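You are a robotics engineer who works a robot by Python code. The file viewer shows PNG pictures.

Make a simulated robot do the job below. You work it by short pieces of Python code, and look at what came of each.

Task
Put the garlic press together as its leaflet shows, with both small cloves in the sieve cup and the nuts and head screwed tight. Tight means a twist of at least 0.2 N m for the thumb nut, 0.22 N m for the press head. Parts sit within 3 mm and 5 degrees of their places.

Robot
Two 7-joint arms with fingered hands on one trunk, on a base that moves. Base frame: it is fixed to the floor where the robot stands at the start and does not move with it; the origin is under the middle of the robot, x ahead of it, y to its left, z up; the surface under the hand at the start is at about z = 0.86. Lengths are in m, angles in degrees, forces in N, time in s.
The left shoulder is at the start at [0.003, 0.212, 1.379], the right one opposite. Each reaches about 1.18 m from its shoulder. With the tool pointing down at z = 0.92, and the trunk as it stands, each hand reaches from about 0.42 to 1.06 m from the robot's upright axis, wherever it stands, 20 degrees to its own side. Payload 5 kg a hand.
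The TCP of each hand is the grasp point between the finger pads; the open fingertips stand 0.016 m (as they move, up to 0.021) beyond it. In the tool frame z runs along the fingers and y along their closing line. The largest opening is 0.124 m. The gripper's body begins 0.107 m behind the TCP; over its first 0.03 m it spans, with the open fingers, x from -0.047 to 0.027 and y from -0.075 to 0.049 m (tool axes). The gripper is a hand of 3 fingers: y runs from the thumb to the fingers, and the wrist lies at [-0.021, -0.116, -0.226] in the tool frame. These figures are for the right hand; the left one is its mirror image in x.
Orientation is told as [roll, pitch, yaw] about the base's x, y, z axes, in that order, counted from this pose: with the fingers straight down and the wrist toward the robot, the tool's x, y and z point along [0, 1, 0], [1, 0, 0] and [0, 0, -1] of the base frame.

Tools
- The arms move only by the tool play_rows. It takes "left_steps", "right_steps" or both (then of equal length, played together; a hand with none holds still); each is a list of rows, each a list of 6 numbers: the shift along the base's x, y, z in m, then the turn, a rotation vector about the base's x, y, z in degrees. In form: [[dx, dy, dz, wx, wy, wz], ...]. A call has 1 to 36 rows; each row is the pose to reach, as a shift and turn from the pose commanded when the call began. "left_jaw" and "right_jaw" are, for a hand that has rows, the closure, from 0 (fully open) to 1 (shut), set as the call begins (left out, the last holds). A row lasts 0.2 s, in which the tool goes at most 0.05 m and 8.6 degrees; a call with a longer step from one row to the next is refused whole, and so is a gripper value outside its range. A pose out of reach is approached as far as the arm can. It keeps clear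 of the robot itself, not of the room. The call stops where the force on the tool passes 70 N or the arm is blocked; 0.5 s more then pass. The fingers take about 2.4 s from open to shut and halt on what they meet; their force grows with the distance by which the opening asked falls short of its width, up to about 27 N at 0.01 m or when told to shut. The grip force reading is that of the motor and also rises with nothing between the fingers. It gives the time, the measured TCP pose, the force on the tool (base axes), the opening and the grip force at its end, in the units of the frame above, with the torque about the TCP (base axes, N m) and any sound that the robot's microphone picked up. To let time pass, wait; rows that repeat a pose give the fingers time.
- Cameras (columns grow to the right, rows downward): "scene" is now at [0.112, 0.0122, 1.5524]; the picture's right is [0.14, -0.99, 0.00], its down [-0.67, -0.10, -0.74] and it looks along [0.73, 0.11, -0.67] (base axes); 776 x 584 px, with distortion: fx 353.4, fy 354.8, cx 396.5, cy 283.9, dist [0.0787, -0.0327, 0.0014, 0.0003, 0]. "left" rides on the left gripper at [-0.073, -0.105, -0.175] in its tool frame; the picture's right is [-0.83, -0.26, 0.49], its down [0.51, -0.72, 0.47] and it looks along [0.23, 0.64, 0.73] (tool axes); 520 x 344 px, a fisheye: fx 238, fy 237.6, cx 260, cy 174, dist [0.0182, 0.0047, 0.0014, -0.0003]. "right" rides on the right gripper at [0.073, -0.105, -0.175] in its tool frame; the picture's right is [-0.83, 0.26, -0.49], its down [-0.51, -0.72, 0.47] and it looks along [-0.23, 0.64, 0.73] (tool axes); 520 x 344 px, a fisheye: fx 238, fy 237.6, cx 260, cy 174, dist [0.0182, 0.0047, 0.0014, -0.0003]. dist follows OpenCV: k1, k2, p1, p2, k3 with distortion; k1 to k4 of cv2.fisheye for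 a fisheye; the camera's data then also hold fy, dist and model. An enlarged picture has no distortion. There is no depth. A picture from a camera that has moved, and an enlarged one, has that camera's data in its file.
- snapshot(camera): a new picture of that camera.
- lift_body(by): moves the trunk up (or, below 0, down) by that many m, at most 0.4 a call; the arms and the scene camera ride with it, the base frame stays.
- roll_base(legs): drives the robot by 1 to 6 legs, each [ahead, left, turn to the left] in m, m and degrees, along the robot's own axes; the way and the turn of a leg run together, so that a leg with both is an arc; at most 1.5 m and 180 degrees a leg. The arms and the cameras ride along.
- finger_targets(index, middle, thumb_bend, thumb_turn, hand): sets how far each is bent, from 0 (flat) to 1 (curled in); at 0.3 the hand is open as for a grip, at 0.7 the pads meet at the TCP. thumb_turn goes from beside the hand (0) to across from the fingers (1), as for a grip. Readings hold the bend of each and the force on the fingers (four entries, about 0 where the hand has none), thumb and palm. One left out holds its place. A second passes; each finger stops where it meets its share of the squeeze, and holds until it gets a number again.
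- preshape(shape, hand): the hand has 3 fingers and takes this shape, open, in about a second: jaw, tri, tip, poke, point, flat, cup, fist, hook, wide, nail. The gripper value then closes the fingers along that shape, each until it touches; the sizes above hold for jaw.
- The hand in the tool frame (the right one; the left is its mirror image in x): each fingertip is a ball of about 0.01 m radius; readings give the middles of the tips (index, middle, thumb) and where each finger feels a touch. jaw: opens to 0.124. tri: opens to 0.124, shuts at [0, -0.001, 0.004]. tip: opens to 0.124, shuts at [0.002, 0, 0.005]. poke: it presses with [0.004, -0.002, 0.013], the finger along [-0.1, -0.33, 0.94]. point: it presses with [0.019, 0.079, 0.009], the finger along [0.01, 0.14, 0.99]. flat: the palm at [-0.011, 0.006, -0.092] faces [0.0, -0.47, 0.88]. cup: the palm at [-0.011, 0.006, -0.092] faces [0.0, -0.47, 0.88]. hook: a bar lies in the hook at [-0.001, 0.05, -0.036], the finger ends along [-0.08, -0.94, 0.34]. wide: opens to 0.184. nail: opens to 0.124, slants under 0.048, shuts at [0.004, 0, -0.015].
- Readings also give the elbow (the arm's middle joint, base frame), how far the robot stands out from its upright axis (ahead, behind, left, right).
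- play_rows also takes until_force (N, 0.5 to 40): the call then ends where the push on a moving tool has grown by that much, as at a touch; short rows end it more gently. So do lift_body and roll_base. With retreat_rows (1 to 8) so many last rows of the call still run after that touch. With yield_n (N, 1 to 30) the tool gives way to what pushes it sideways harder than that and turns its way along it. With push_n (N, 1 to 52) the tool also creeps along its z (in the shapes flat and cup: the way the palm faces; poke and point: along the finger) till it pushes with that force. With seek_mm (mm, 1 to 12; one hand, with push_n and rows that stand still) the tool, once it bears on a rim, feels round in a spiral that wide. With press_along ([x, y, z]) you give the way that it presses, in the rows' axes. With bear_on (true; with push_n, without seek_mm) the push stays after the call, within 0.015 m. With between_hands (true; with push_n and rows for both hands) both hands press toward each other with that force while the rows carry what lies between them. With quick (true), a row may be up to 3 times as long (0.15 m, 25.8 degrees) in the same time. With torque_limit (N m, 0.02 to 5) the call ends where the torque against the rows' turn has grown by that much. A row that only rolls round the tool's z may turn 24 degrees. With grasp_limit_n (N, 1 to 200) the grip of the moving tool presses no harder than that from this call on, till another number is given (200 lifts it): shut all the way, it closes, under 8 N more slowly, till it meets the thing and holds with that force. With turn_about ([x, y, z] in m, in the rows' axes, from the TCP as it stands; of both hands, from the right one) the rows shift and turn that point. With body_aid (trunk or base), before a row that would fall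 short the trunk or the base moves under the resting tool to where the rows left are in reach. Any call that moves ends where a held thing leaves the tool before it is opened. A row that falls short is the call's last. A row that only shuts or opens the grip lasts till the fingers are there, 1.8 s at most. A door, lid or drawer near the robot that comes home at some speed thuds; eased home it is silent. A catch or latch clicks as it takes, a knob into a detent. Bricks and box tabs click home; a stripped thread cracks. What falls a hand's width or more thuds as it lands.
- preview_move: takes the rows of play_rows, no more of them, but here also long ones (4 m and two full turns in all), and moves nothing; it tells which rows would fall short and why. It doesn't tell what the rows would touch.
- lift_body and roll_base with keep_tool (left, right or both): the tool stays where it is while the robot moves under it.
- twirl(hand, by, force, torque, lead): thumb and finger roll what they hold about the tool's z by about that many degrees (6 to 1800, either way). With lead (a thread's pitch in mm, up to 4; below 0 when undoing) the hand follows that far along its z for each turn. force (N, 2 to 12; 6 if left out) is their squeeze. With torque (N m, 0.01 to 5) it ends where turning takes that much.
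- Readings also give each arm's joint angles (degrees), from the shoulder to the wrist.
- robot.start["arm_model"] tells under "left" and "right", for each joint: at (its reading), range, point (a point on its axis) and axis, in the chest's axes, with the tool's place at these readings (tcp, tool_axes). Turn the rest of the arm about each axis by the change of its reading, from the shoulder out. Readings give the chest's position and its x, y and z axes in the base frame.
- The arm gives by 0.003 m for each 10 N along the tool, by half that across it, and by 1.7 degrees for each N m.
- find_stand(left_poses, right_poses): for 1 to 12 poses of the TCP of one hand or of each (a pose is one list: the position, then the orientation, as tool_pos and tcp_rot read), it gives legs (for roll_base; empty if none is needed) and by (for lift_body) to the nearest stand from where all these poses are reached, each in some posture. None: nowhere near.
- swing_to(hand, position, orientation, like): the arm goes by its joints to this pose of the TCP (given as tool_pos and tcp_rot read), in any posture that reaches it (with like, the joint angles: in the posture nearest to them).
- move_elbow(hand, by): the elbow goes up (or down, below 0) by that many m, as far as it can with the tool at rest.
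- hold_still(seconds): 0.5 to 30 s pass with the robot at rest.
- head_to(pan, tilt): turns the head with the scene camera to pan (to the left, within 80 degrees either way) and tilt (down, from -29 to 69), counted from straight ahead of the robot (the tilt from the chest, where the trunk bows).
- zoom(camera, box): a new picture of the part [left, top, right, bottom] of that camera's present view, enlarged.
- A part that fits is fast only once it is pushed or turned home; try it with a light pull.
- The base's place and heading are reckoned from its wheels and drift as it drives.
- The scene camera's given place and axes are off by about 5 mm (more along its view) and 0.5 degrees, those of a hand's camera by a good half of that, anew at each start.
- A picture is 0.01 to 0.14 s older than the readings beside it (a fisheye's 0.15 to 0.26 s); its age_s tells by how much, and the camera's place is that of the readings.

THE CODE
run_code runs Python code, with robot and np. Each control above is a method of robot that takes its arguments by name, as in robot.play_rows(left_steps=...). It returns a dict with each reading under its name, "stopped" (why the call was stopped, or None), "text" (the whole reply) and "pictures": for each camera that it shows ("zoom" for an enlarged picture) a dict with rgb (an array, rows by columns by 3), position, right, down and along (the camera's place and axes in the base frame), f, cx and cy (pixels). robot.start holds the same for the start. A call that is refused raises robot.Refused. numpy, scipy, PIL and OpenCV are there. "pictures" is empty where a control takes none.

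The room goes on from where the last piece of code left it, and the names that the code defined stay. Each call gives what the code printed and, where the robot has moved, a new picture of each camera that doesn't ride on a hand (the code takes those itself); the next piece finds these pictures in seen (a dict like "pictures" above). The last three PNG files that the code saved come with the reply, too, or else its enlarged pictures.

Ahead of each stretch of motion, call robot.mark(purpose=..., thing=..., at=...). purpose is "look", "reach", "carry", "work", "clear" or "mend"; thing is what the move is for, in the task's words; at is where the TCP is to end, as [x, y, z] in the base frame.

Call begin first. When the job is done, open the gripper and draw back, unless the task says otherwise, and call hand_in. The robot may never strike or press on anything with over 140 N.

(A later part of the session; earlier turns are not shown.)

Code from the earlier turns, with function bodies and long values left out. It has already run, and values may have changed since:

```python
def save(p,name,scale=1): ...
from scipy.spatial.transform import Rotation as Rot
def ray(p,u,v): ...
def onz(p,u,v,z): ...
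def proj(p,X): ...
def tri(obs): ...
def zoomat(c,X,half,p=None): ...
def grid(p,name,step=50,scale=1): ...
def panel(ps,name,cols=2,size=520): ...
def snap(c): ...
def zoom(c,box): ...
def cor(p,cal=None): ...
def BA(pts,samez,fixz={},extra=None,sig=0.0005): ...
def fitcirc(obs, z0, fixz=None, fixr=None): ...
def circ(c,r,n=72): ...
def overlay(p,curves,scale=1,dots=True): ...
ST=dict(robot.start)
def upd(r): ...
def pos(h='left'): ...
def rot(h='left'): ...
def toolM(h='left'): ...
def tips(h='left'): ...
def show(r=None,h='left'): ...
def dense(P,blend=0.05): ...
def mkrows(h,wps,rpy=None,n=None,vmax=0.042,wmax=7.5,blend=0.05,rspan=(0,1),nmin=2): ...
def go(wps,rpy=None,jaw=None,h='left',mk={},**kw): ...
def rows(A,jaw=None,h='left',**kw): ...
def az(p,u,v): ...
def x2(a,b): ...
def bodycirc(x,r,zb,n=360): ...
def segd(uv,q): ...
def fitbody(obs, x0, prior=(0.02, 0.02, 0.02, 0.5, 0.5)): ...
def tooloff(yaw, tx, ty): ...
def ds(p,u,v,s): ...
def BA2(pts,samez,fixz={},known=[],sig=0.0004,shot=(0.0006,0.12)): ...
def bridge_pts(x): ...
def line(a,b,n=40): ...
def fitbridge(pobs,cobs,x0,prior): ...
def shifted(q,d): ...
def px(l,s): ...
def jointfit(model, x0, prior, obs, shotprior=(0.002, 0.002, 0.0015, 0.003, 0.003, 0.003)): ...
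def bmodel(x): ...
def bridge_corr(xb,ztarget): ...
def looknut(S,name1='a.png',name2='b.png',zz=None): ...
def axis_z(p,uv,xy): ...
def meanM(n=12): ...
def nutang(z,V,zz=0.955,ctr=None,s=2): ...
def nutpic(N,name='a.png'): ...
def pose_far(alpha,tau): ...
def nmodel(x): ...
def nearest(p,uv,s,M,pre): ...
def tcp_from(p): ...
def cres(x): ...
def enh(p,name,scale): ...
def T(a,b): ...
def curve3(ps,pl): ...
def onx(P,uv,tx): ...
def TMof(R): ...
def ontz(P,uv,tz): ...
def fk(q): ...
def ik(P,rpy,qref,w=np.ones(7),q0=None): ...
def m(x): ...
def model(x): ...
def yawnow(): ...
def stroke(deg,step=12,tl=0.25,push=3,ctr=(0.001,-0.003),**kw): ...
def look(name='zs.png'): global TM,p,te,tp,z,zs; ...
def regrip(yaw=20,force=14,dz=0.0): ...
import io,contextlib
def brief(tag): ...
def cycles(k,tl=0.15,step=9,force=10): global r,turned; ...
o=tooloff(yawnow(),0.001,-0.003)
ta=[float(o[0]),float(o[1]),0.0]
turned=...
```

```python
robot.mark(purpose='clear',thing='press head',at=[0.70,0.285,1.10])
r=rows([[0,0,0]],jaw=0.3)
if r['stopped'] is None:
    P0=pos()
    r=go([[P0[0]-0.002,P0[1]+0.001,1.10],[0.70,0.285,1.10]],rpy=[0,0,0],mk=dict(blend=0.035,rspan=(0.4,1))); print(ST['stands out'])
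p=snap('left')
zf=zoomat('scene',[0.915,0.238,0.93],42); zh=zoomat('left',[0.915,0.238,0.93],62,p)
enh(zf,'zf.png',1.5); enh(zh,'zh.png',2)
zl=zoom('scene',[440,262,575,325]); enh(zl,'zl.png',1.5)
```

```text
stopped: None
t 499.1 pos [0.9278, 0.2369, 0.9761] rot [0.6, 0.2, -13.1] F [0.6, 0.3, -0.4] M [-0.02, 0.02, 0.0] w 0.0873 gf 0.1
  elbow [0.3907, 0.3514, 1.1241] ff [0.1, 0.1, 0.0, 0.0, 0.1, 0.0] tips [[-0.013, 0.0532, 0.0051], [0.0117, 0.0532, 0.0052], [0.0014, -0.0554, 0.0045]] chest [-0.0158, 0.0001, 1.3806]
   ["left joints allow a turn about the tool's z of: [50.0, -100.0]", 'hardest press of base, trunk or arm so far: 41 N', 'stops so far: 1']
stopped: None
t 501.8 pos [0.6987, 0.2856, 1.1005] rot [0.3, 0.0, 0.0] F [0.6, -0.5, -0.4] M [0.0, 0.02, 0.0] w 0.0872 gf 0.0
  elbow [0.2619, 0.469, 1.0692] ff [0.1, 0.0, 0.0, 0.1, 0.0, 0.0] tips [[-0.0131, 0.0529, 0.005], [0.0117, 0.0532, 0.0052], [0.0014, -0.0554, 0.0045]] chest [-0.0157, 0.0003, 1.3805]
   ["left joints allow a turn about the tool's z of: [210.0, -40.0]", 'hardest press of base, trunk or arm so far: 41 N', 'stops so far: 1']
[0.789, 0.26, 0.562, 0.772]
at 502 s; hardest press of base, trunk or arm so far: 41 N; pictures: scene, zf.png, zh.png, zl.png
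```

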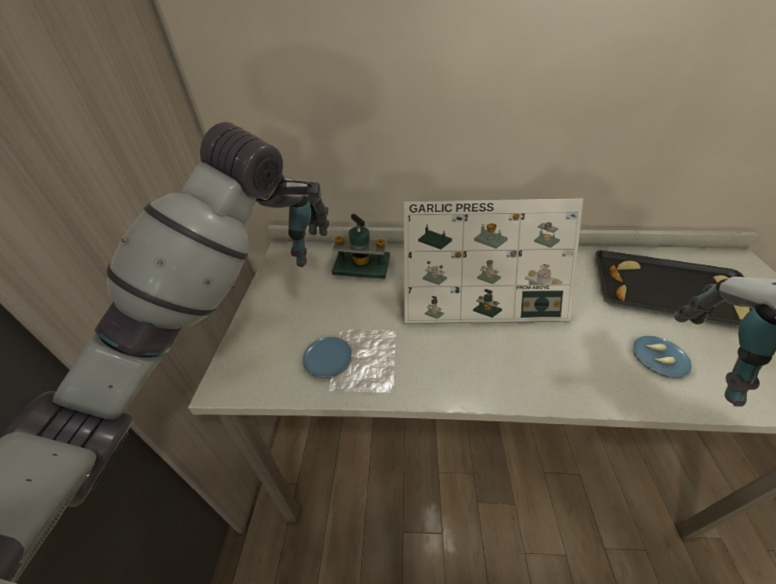

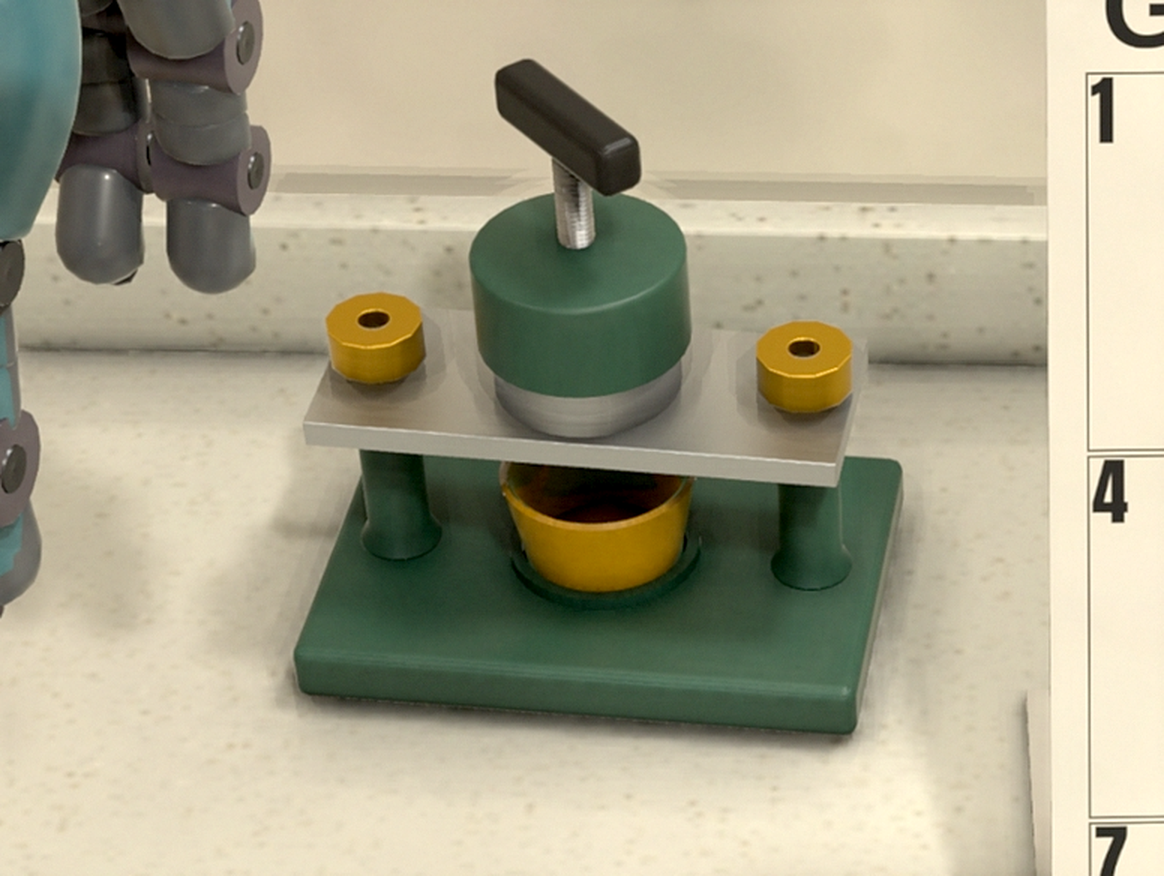

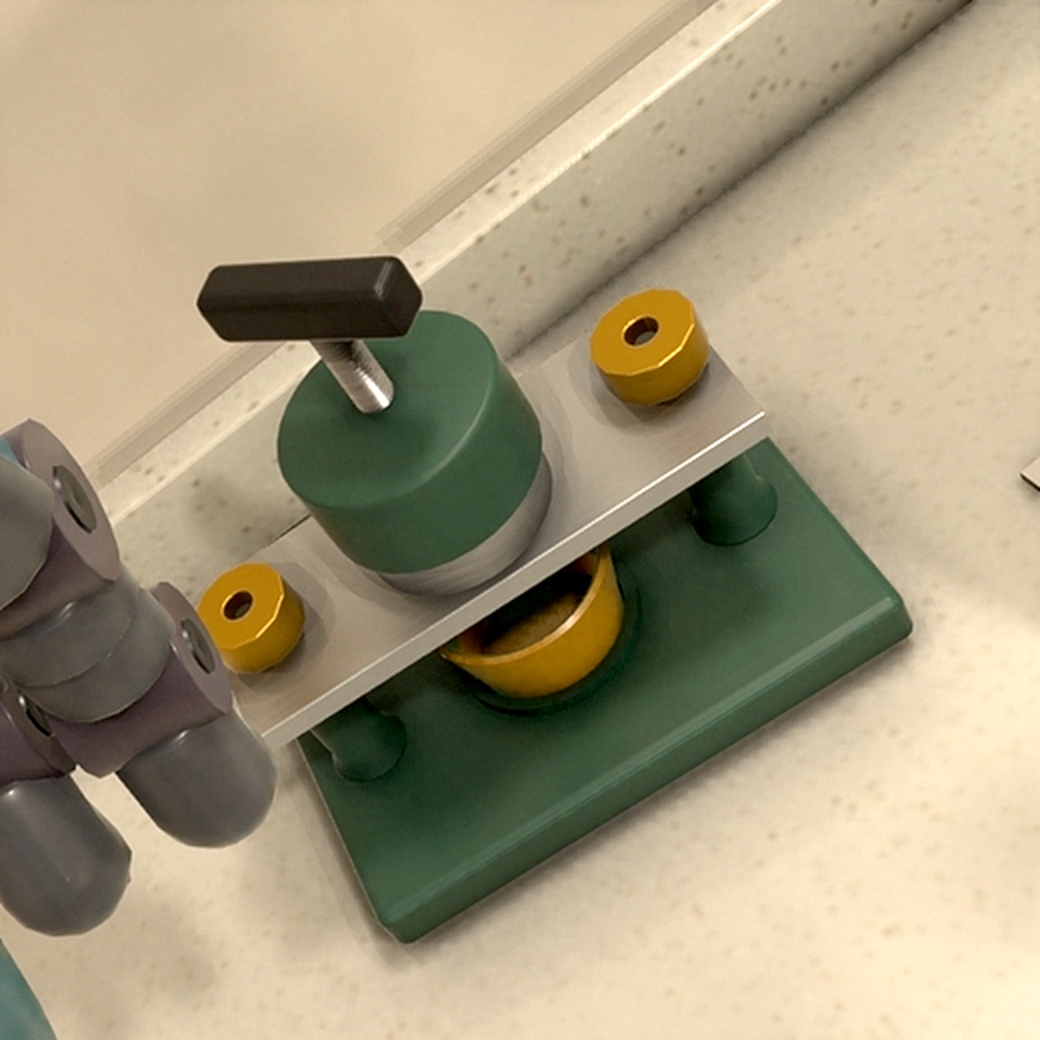

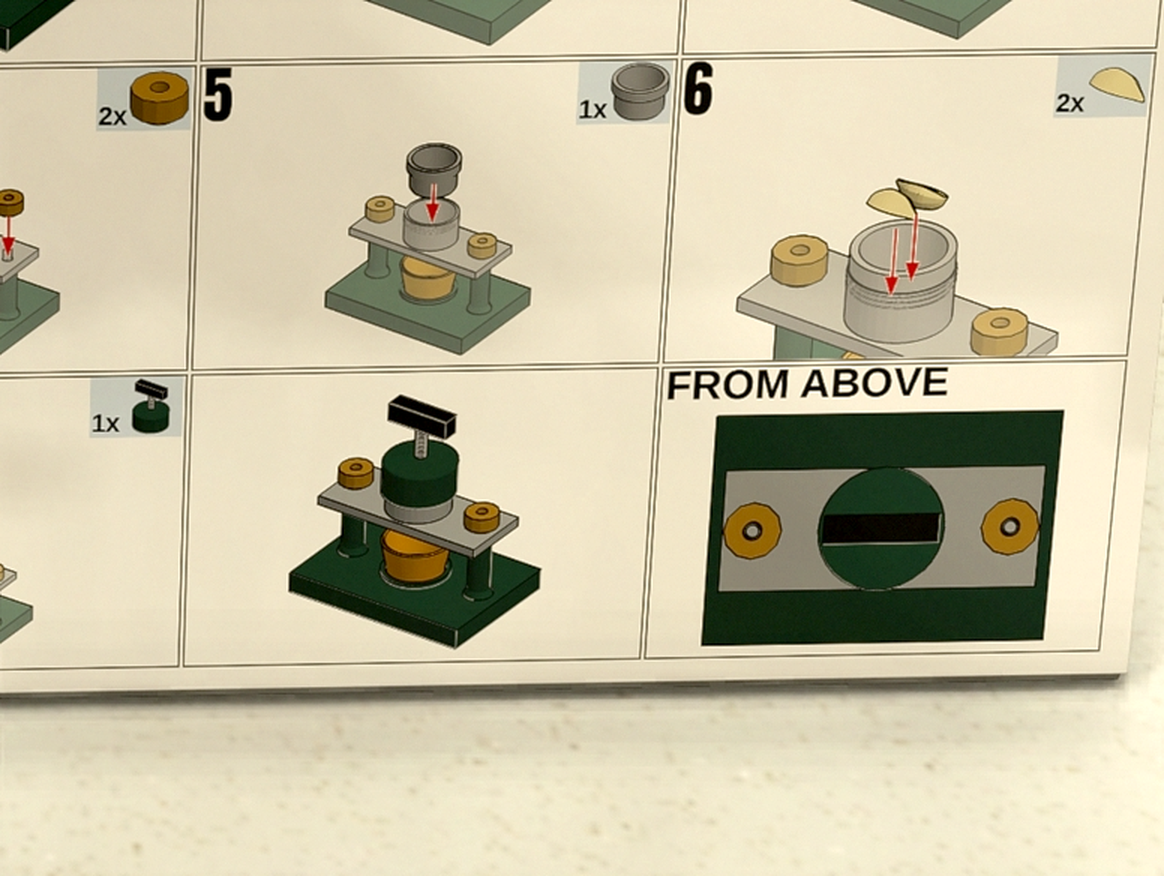

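```python
def model(x):
    bc=x[:3]; R=Rot.from_rotvec([x[5],x[6],0]).as_matrix()
    def cr(dz,r): return bc+(circ([0,0,dz],r))@R.T
    return dict(t=cr(0.0267,0.0296),b=cr(0,0.0296),bb=circ([x[3],x[4],0.9388],0.0257))
obs=[(zf,'t',[(470,255),(490,218),(540,196),(640,197),(675,222),(686,255),(660,290),(590,314),(520,306),(482,283)],1.5,0.5),
(zf,'b',[(480,350),(505,380),(570,398),(640,388),(680,360),(691,330)],1.5,0.5),
(zf,'bb',[(497,395),(525,422),(580,436),(640,422),(678,390)],1.5,0.5),
(zh,'t',[(278,450),(290,400),(320,362),(430,310),(475,325),(497,365),(488,415),(445,470),(380,505),(320,508),(288,487)],2,0.5),
(zh,'b',[(345,552),(390,573),(450,560),(505,520),(535,475),(541,440)],2,0.5),
(zh,'bb',[(385,578),(430,595),(490,580),(535,535),(551,485)],2,0.5)]
x,sh,rms,sd=jointfit(model,[0.924,0.2387,0.955,0.924,0.2387,0,0],[0.004,0.004,0.003,0.004,0.004,0.05,0.05],obs)
print(x,rms,sd,'offset mm',(x[:2]-x[3:5])*1000,'tilt deg',np.degrees(x[5:7]))
a=robot.start['pictures']['scene']['rgb']; b=snap('scene')['rgb']
save({'rgb':np.concatenate([a[180:440],b[180:440]],0)},'cmp.png',1.7)
```

```text
[ 0.9263  0.2393  0.9544  0.9254  0.2391  0.0055 -0.0009] 0.3611585595410355 [0.002  0.0007 0.0014 0.0007 0.0005 0.0152 0.0139] offset mm [0.8421 0.1263] tilt deg [ 0.3169 -0.0532]
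at 502 s; hardest press of base, trunk or arm so far: 41 N; pictures: cmp.png
```

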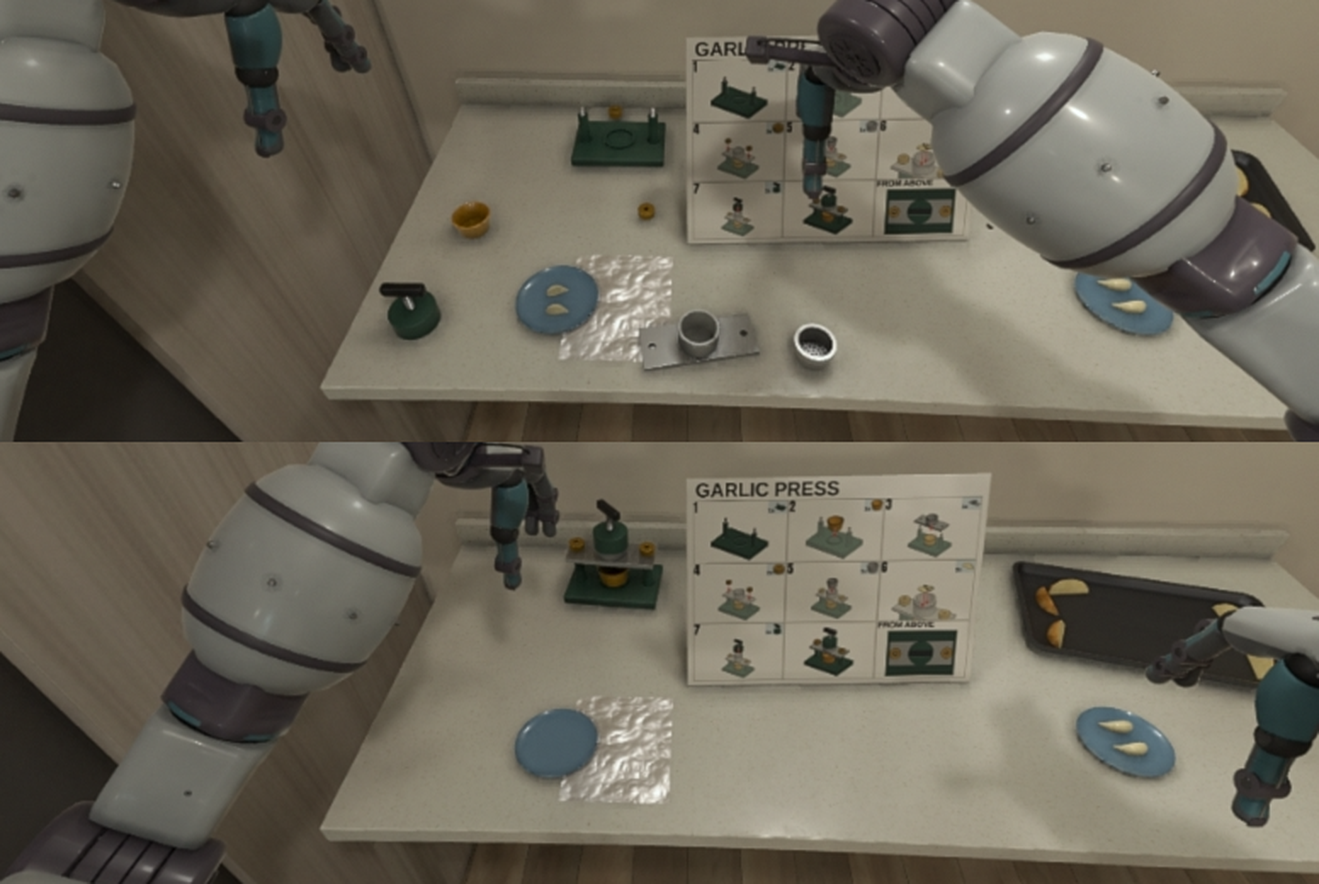

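Request:
hand_in()

```text
Handed in.
```

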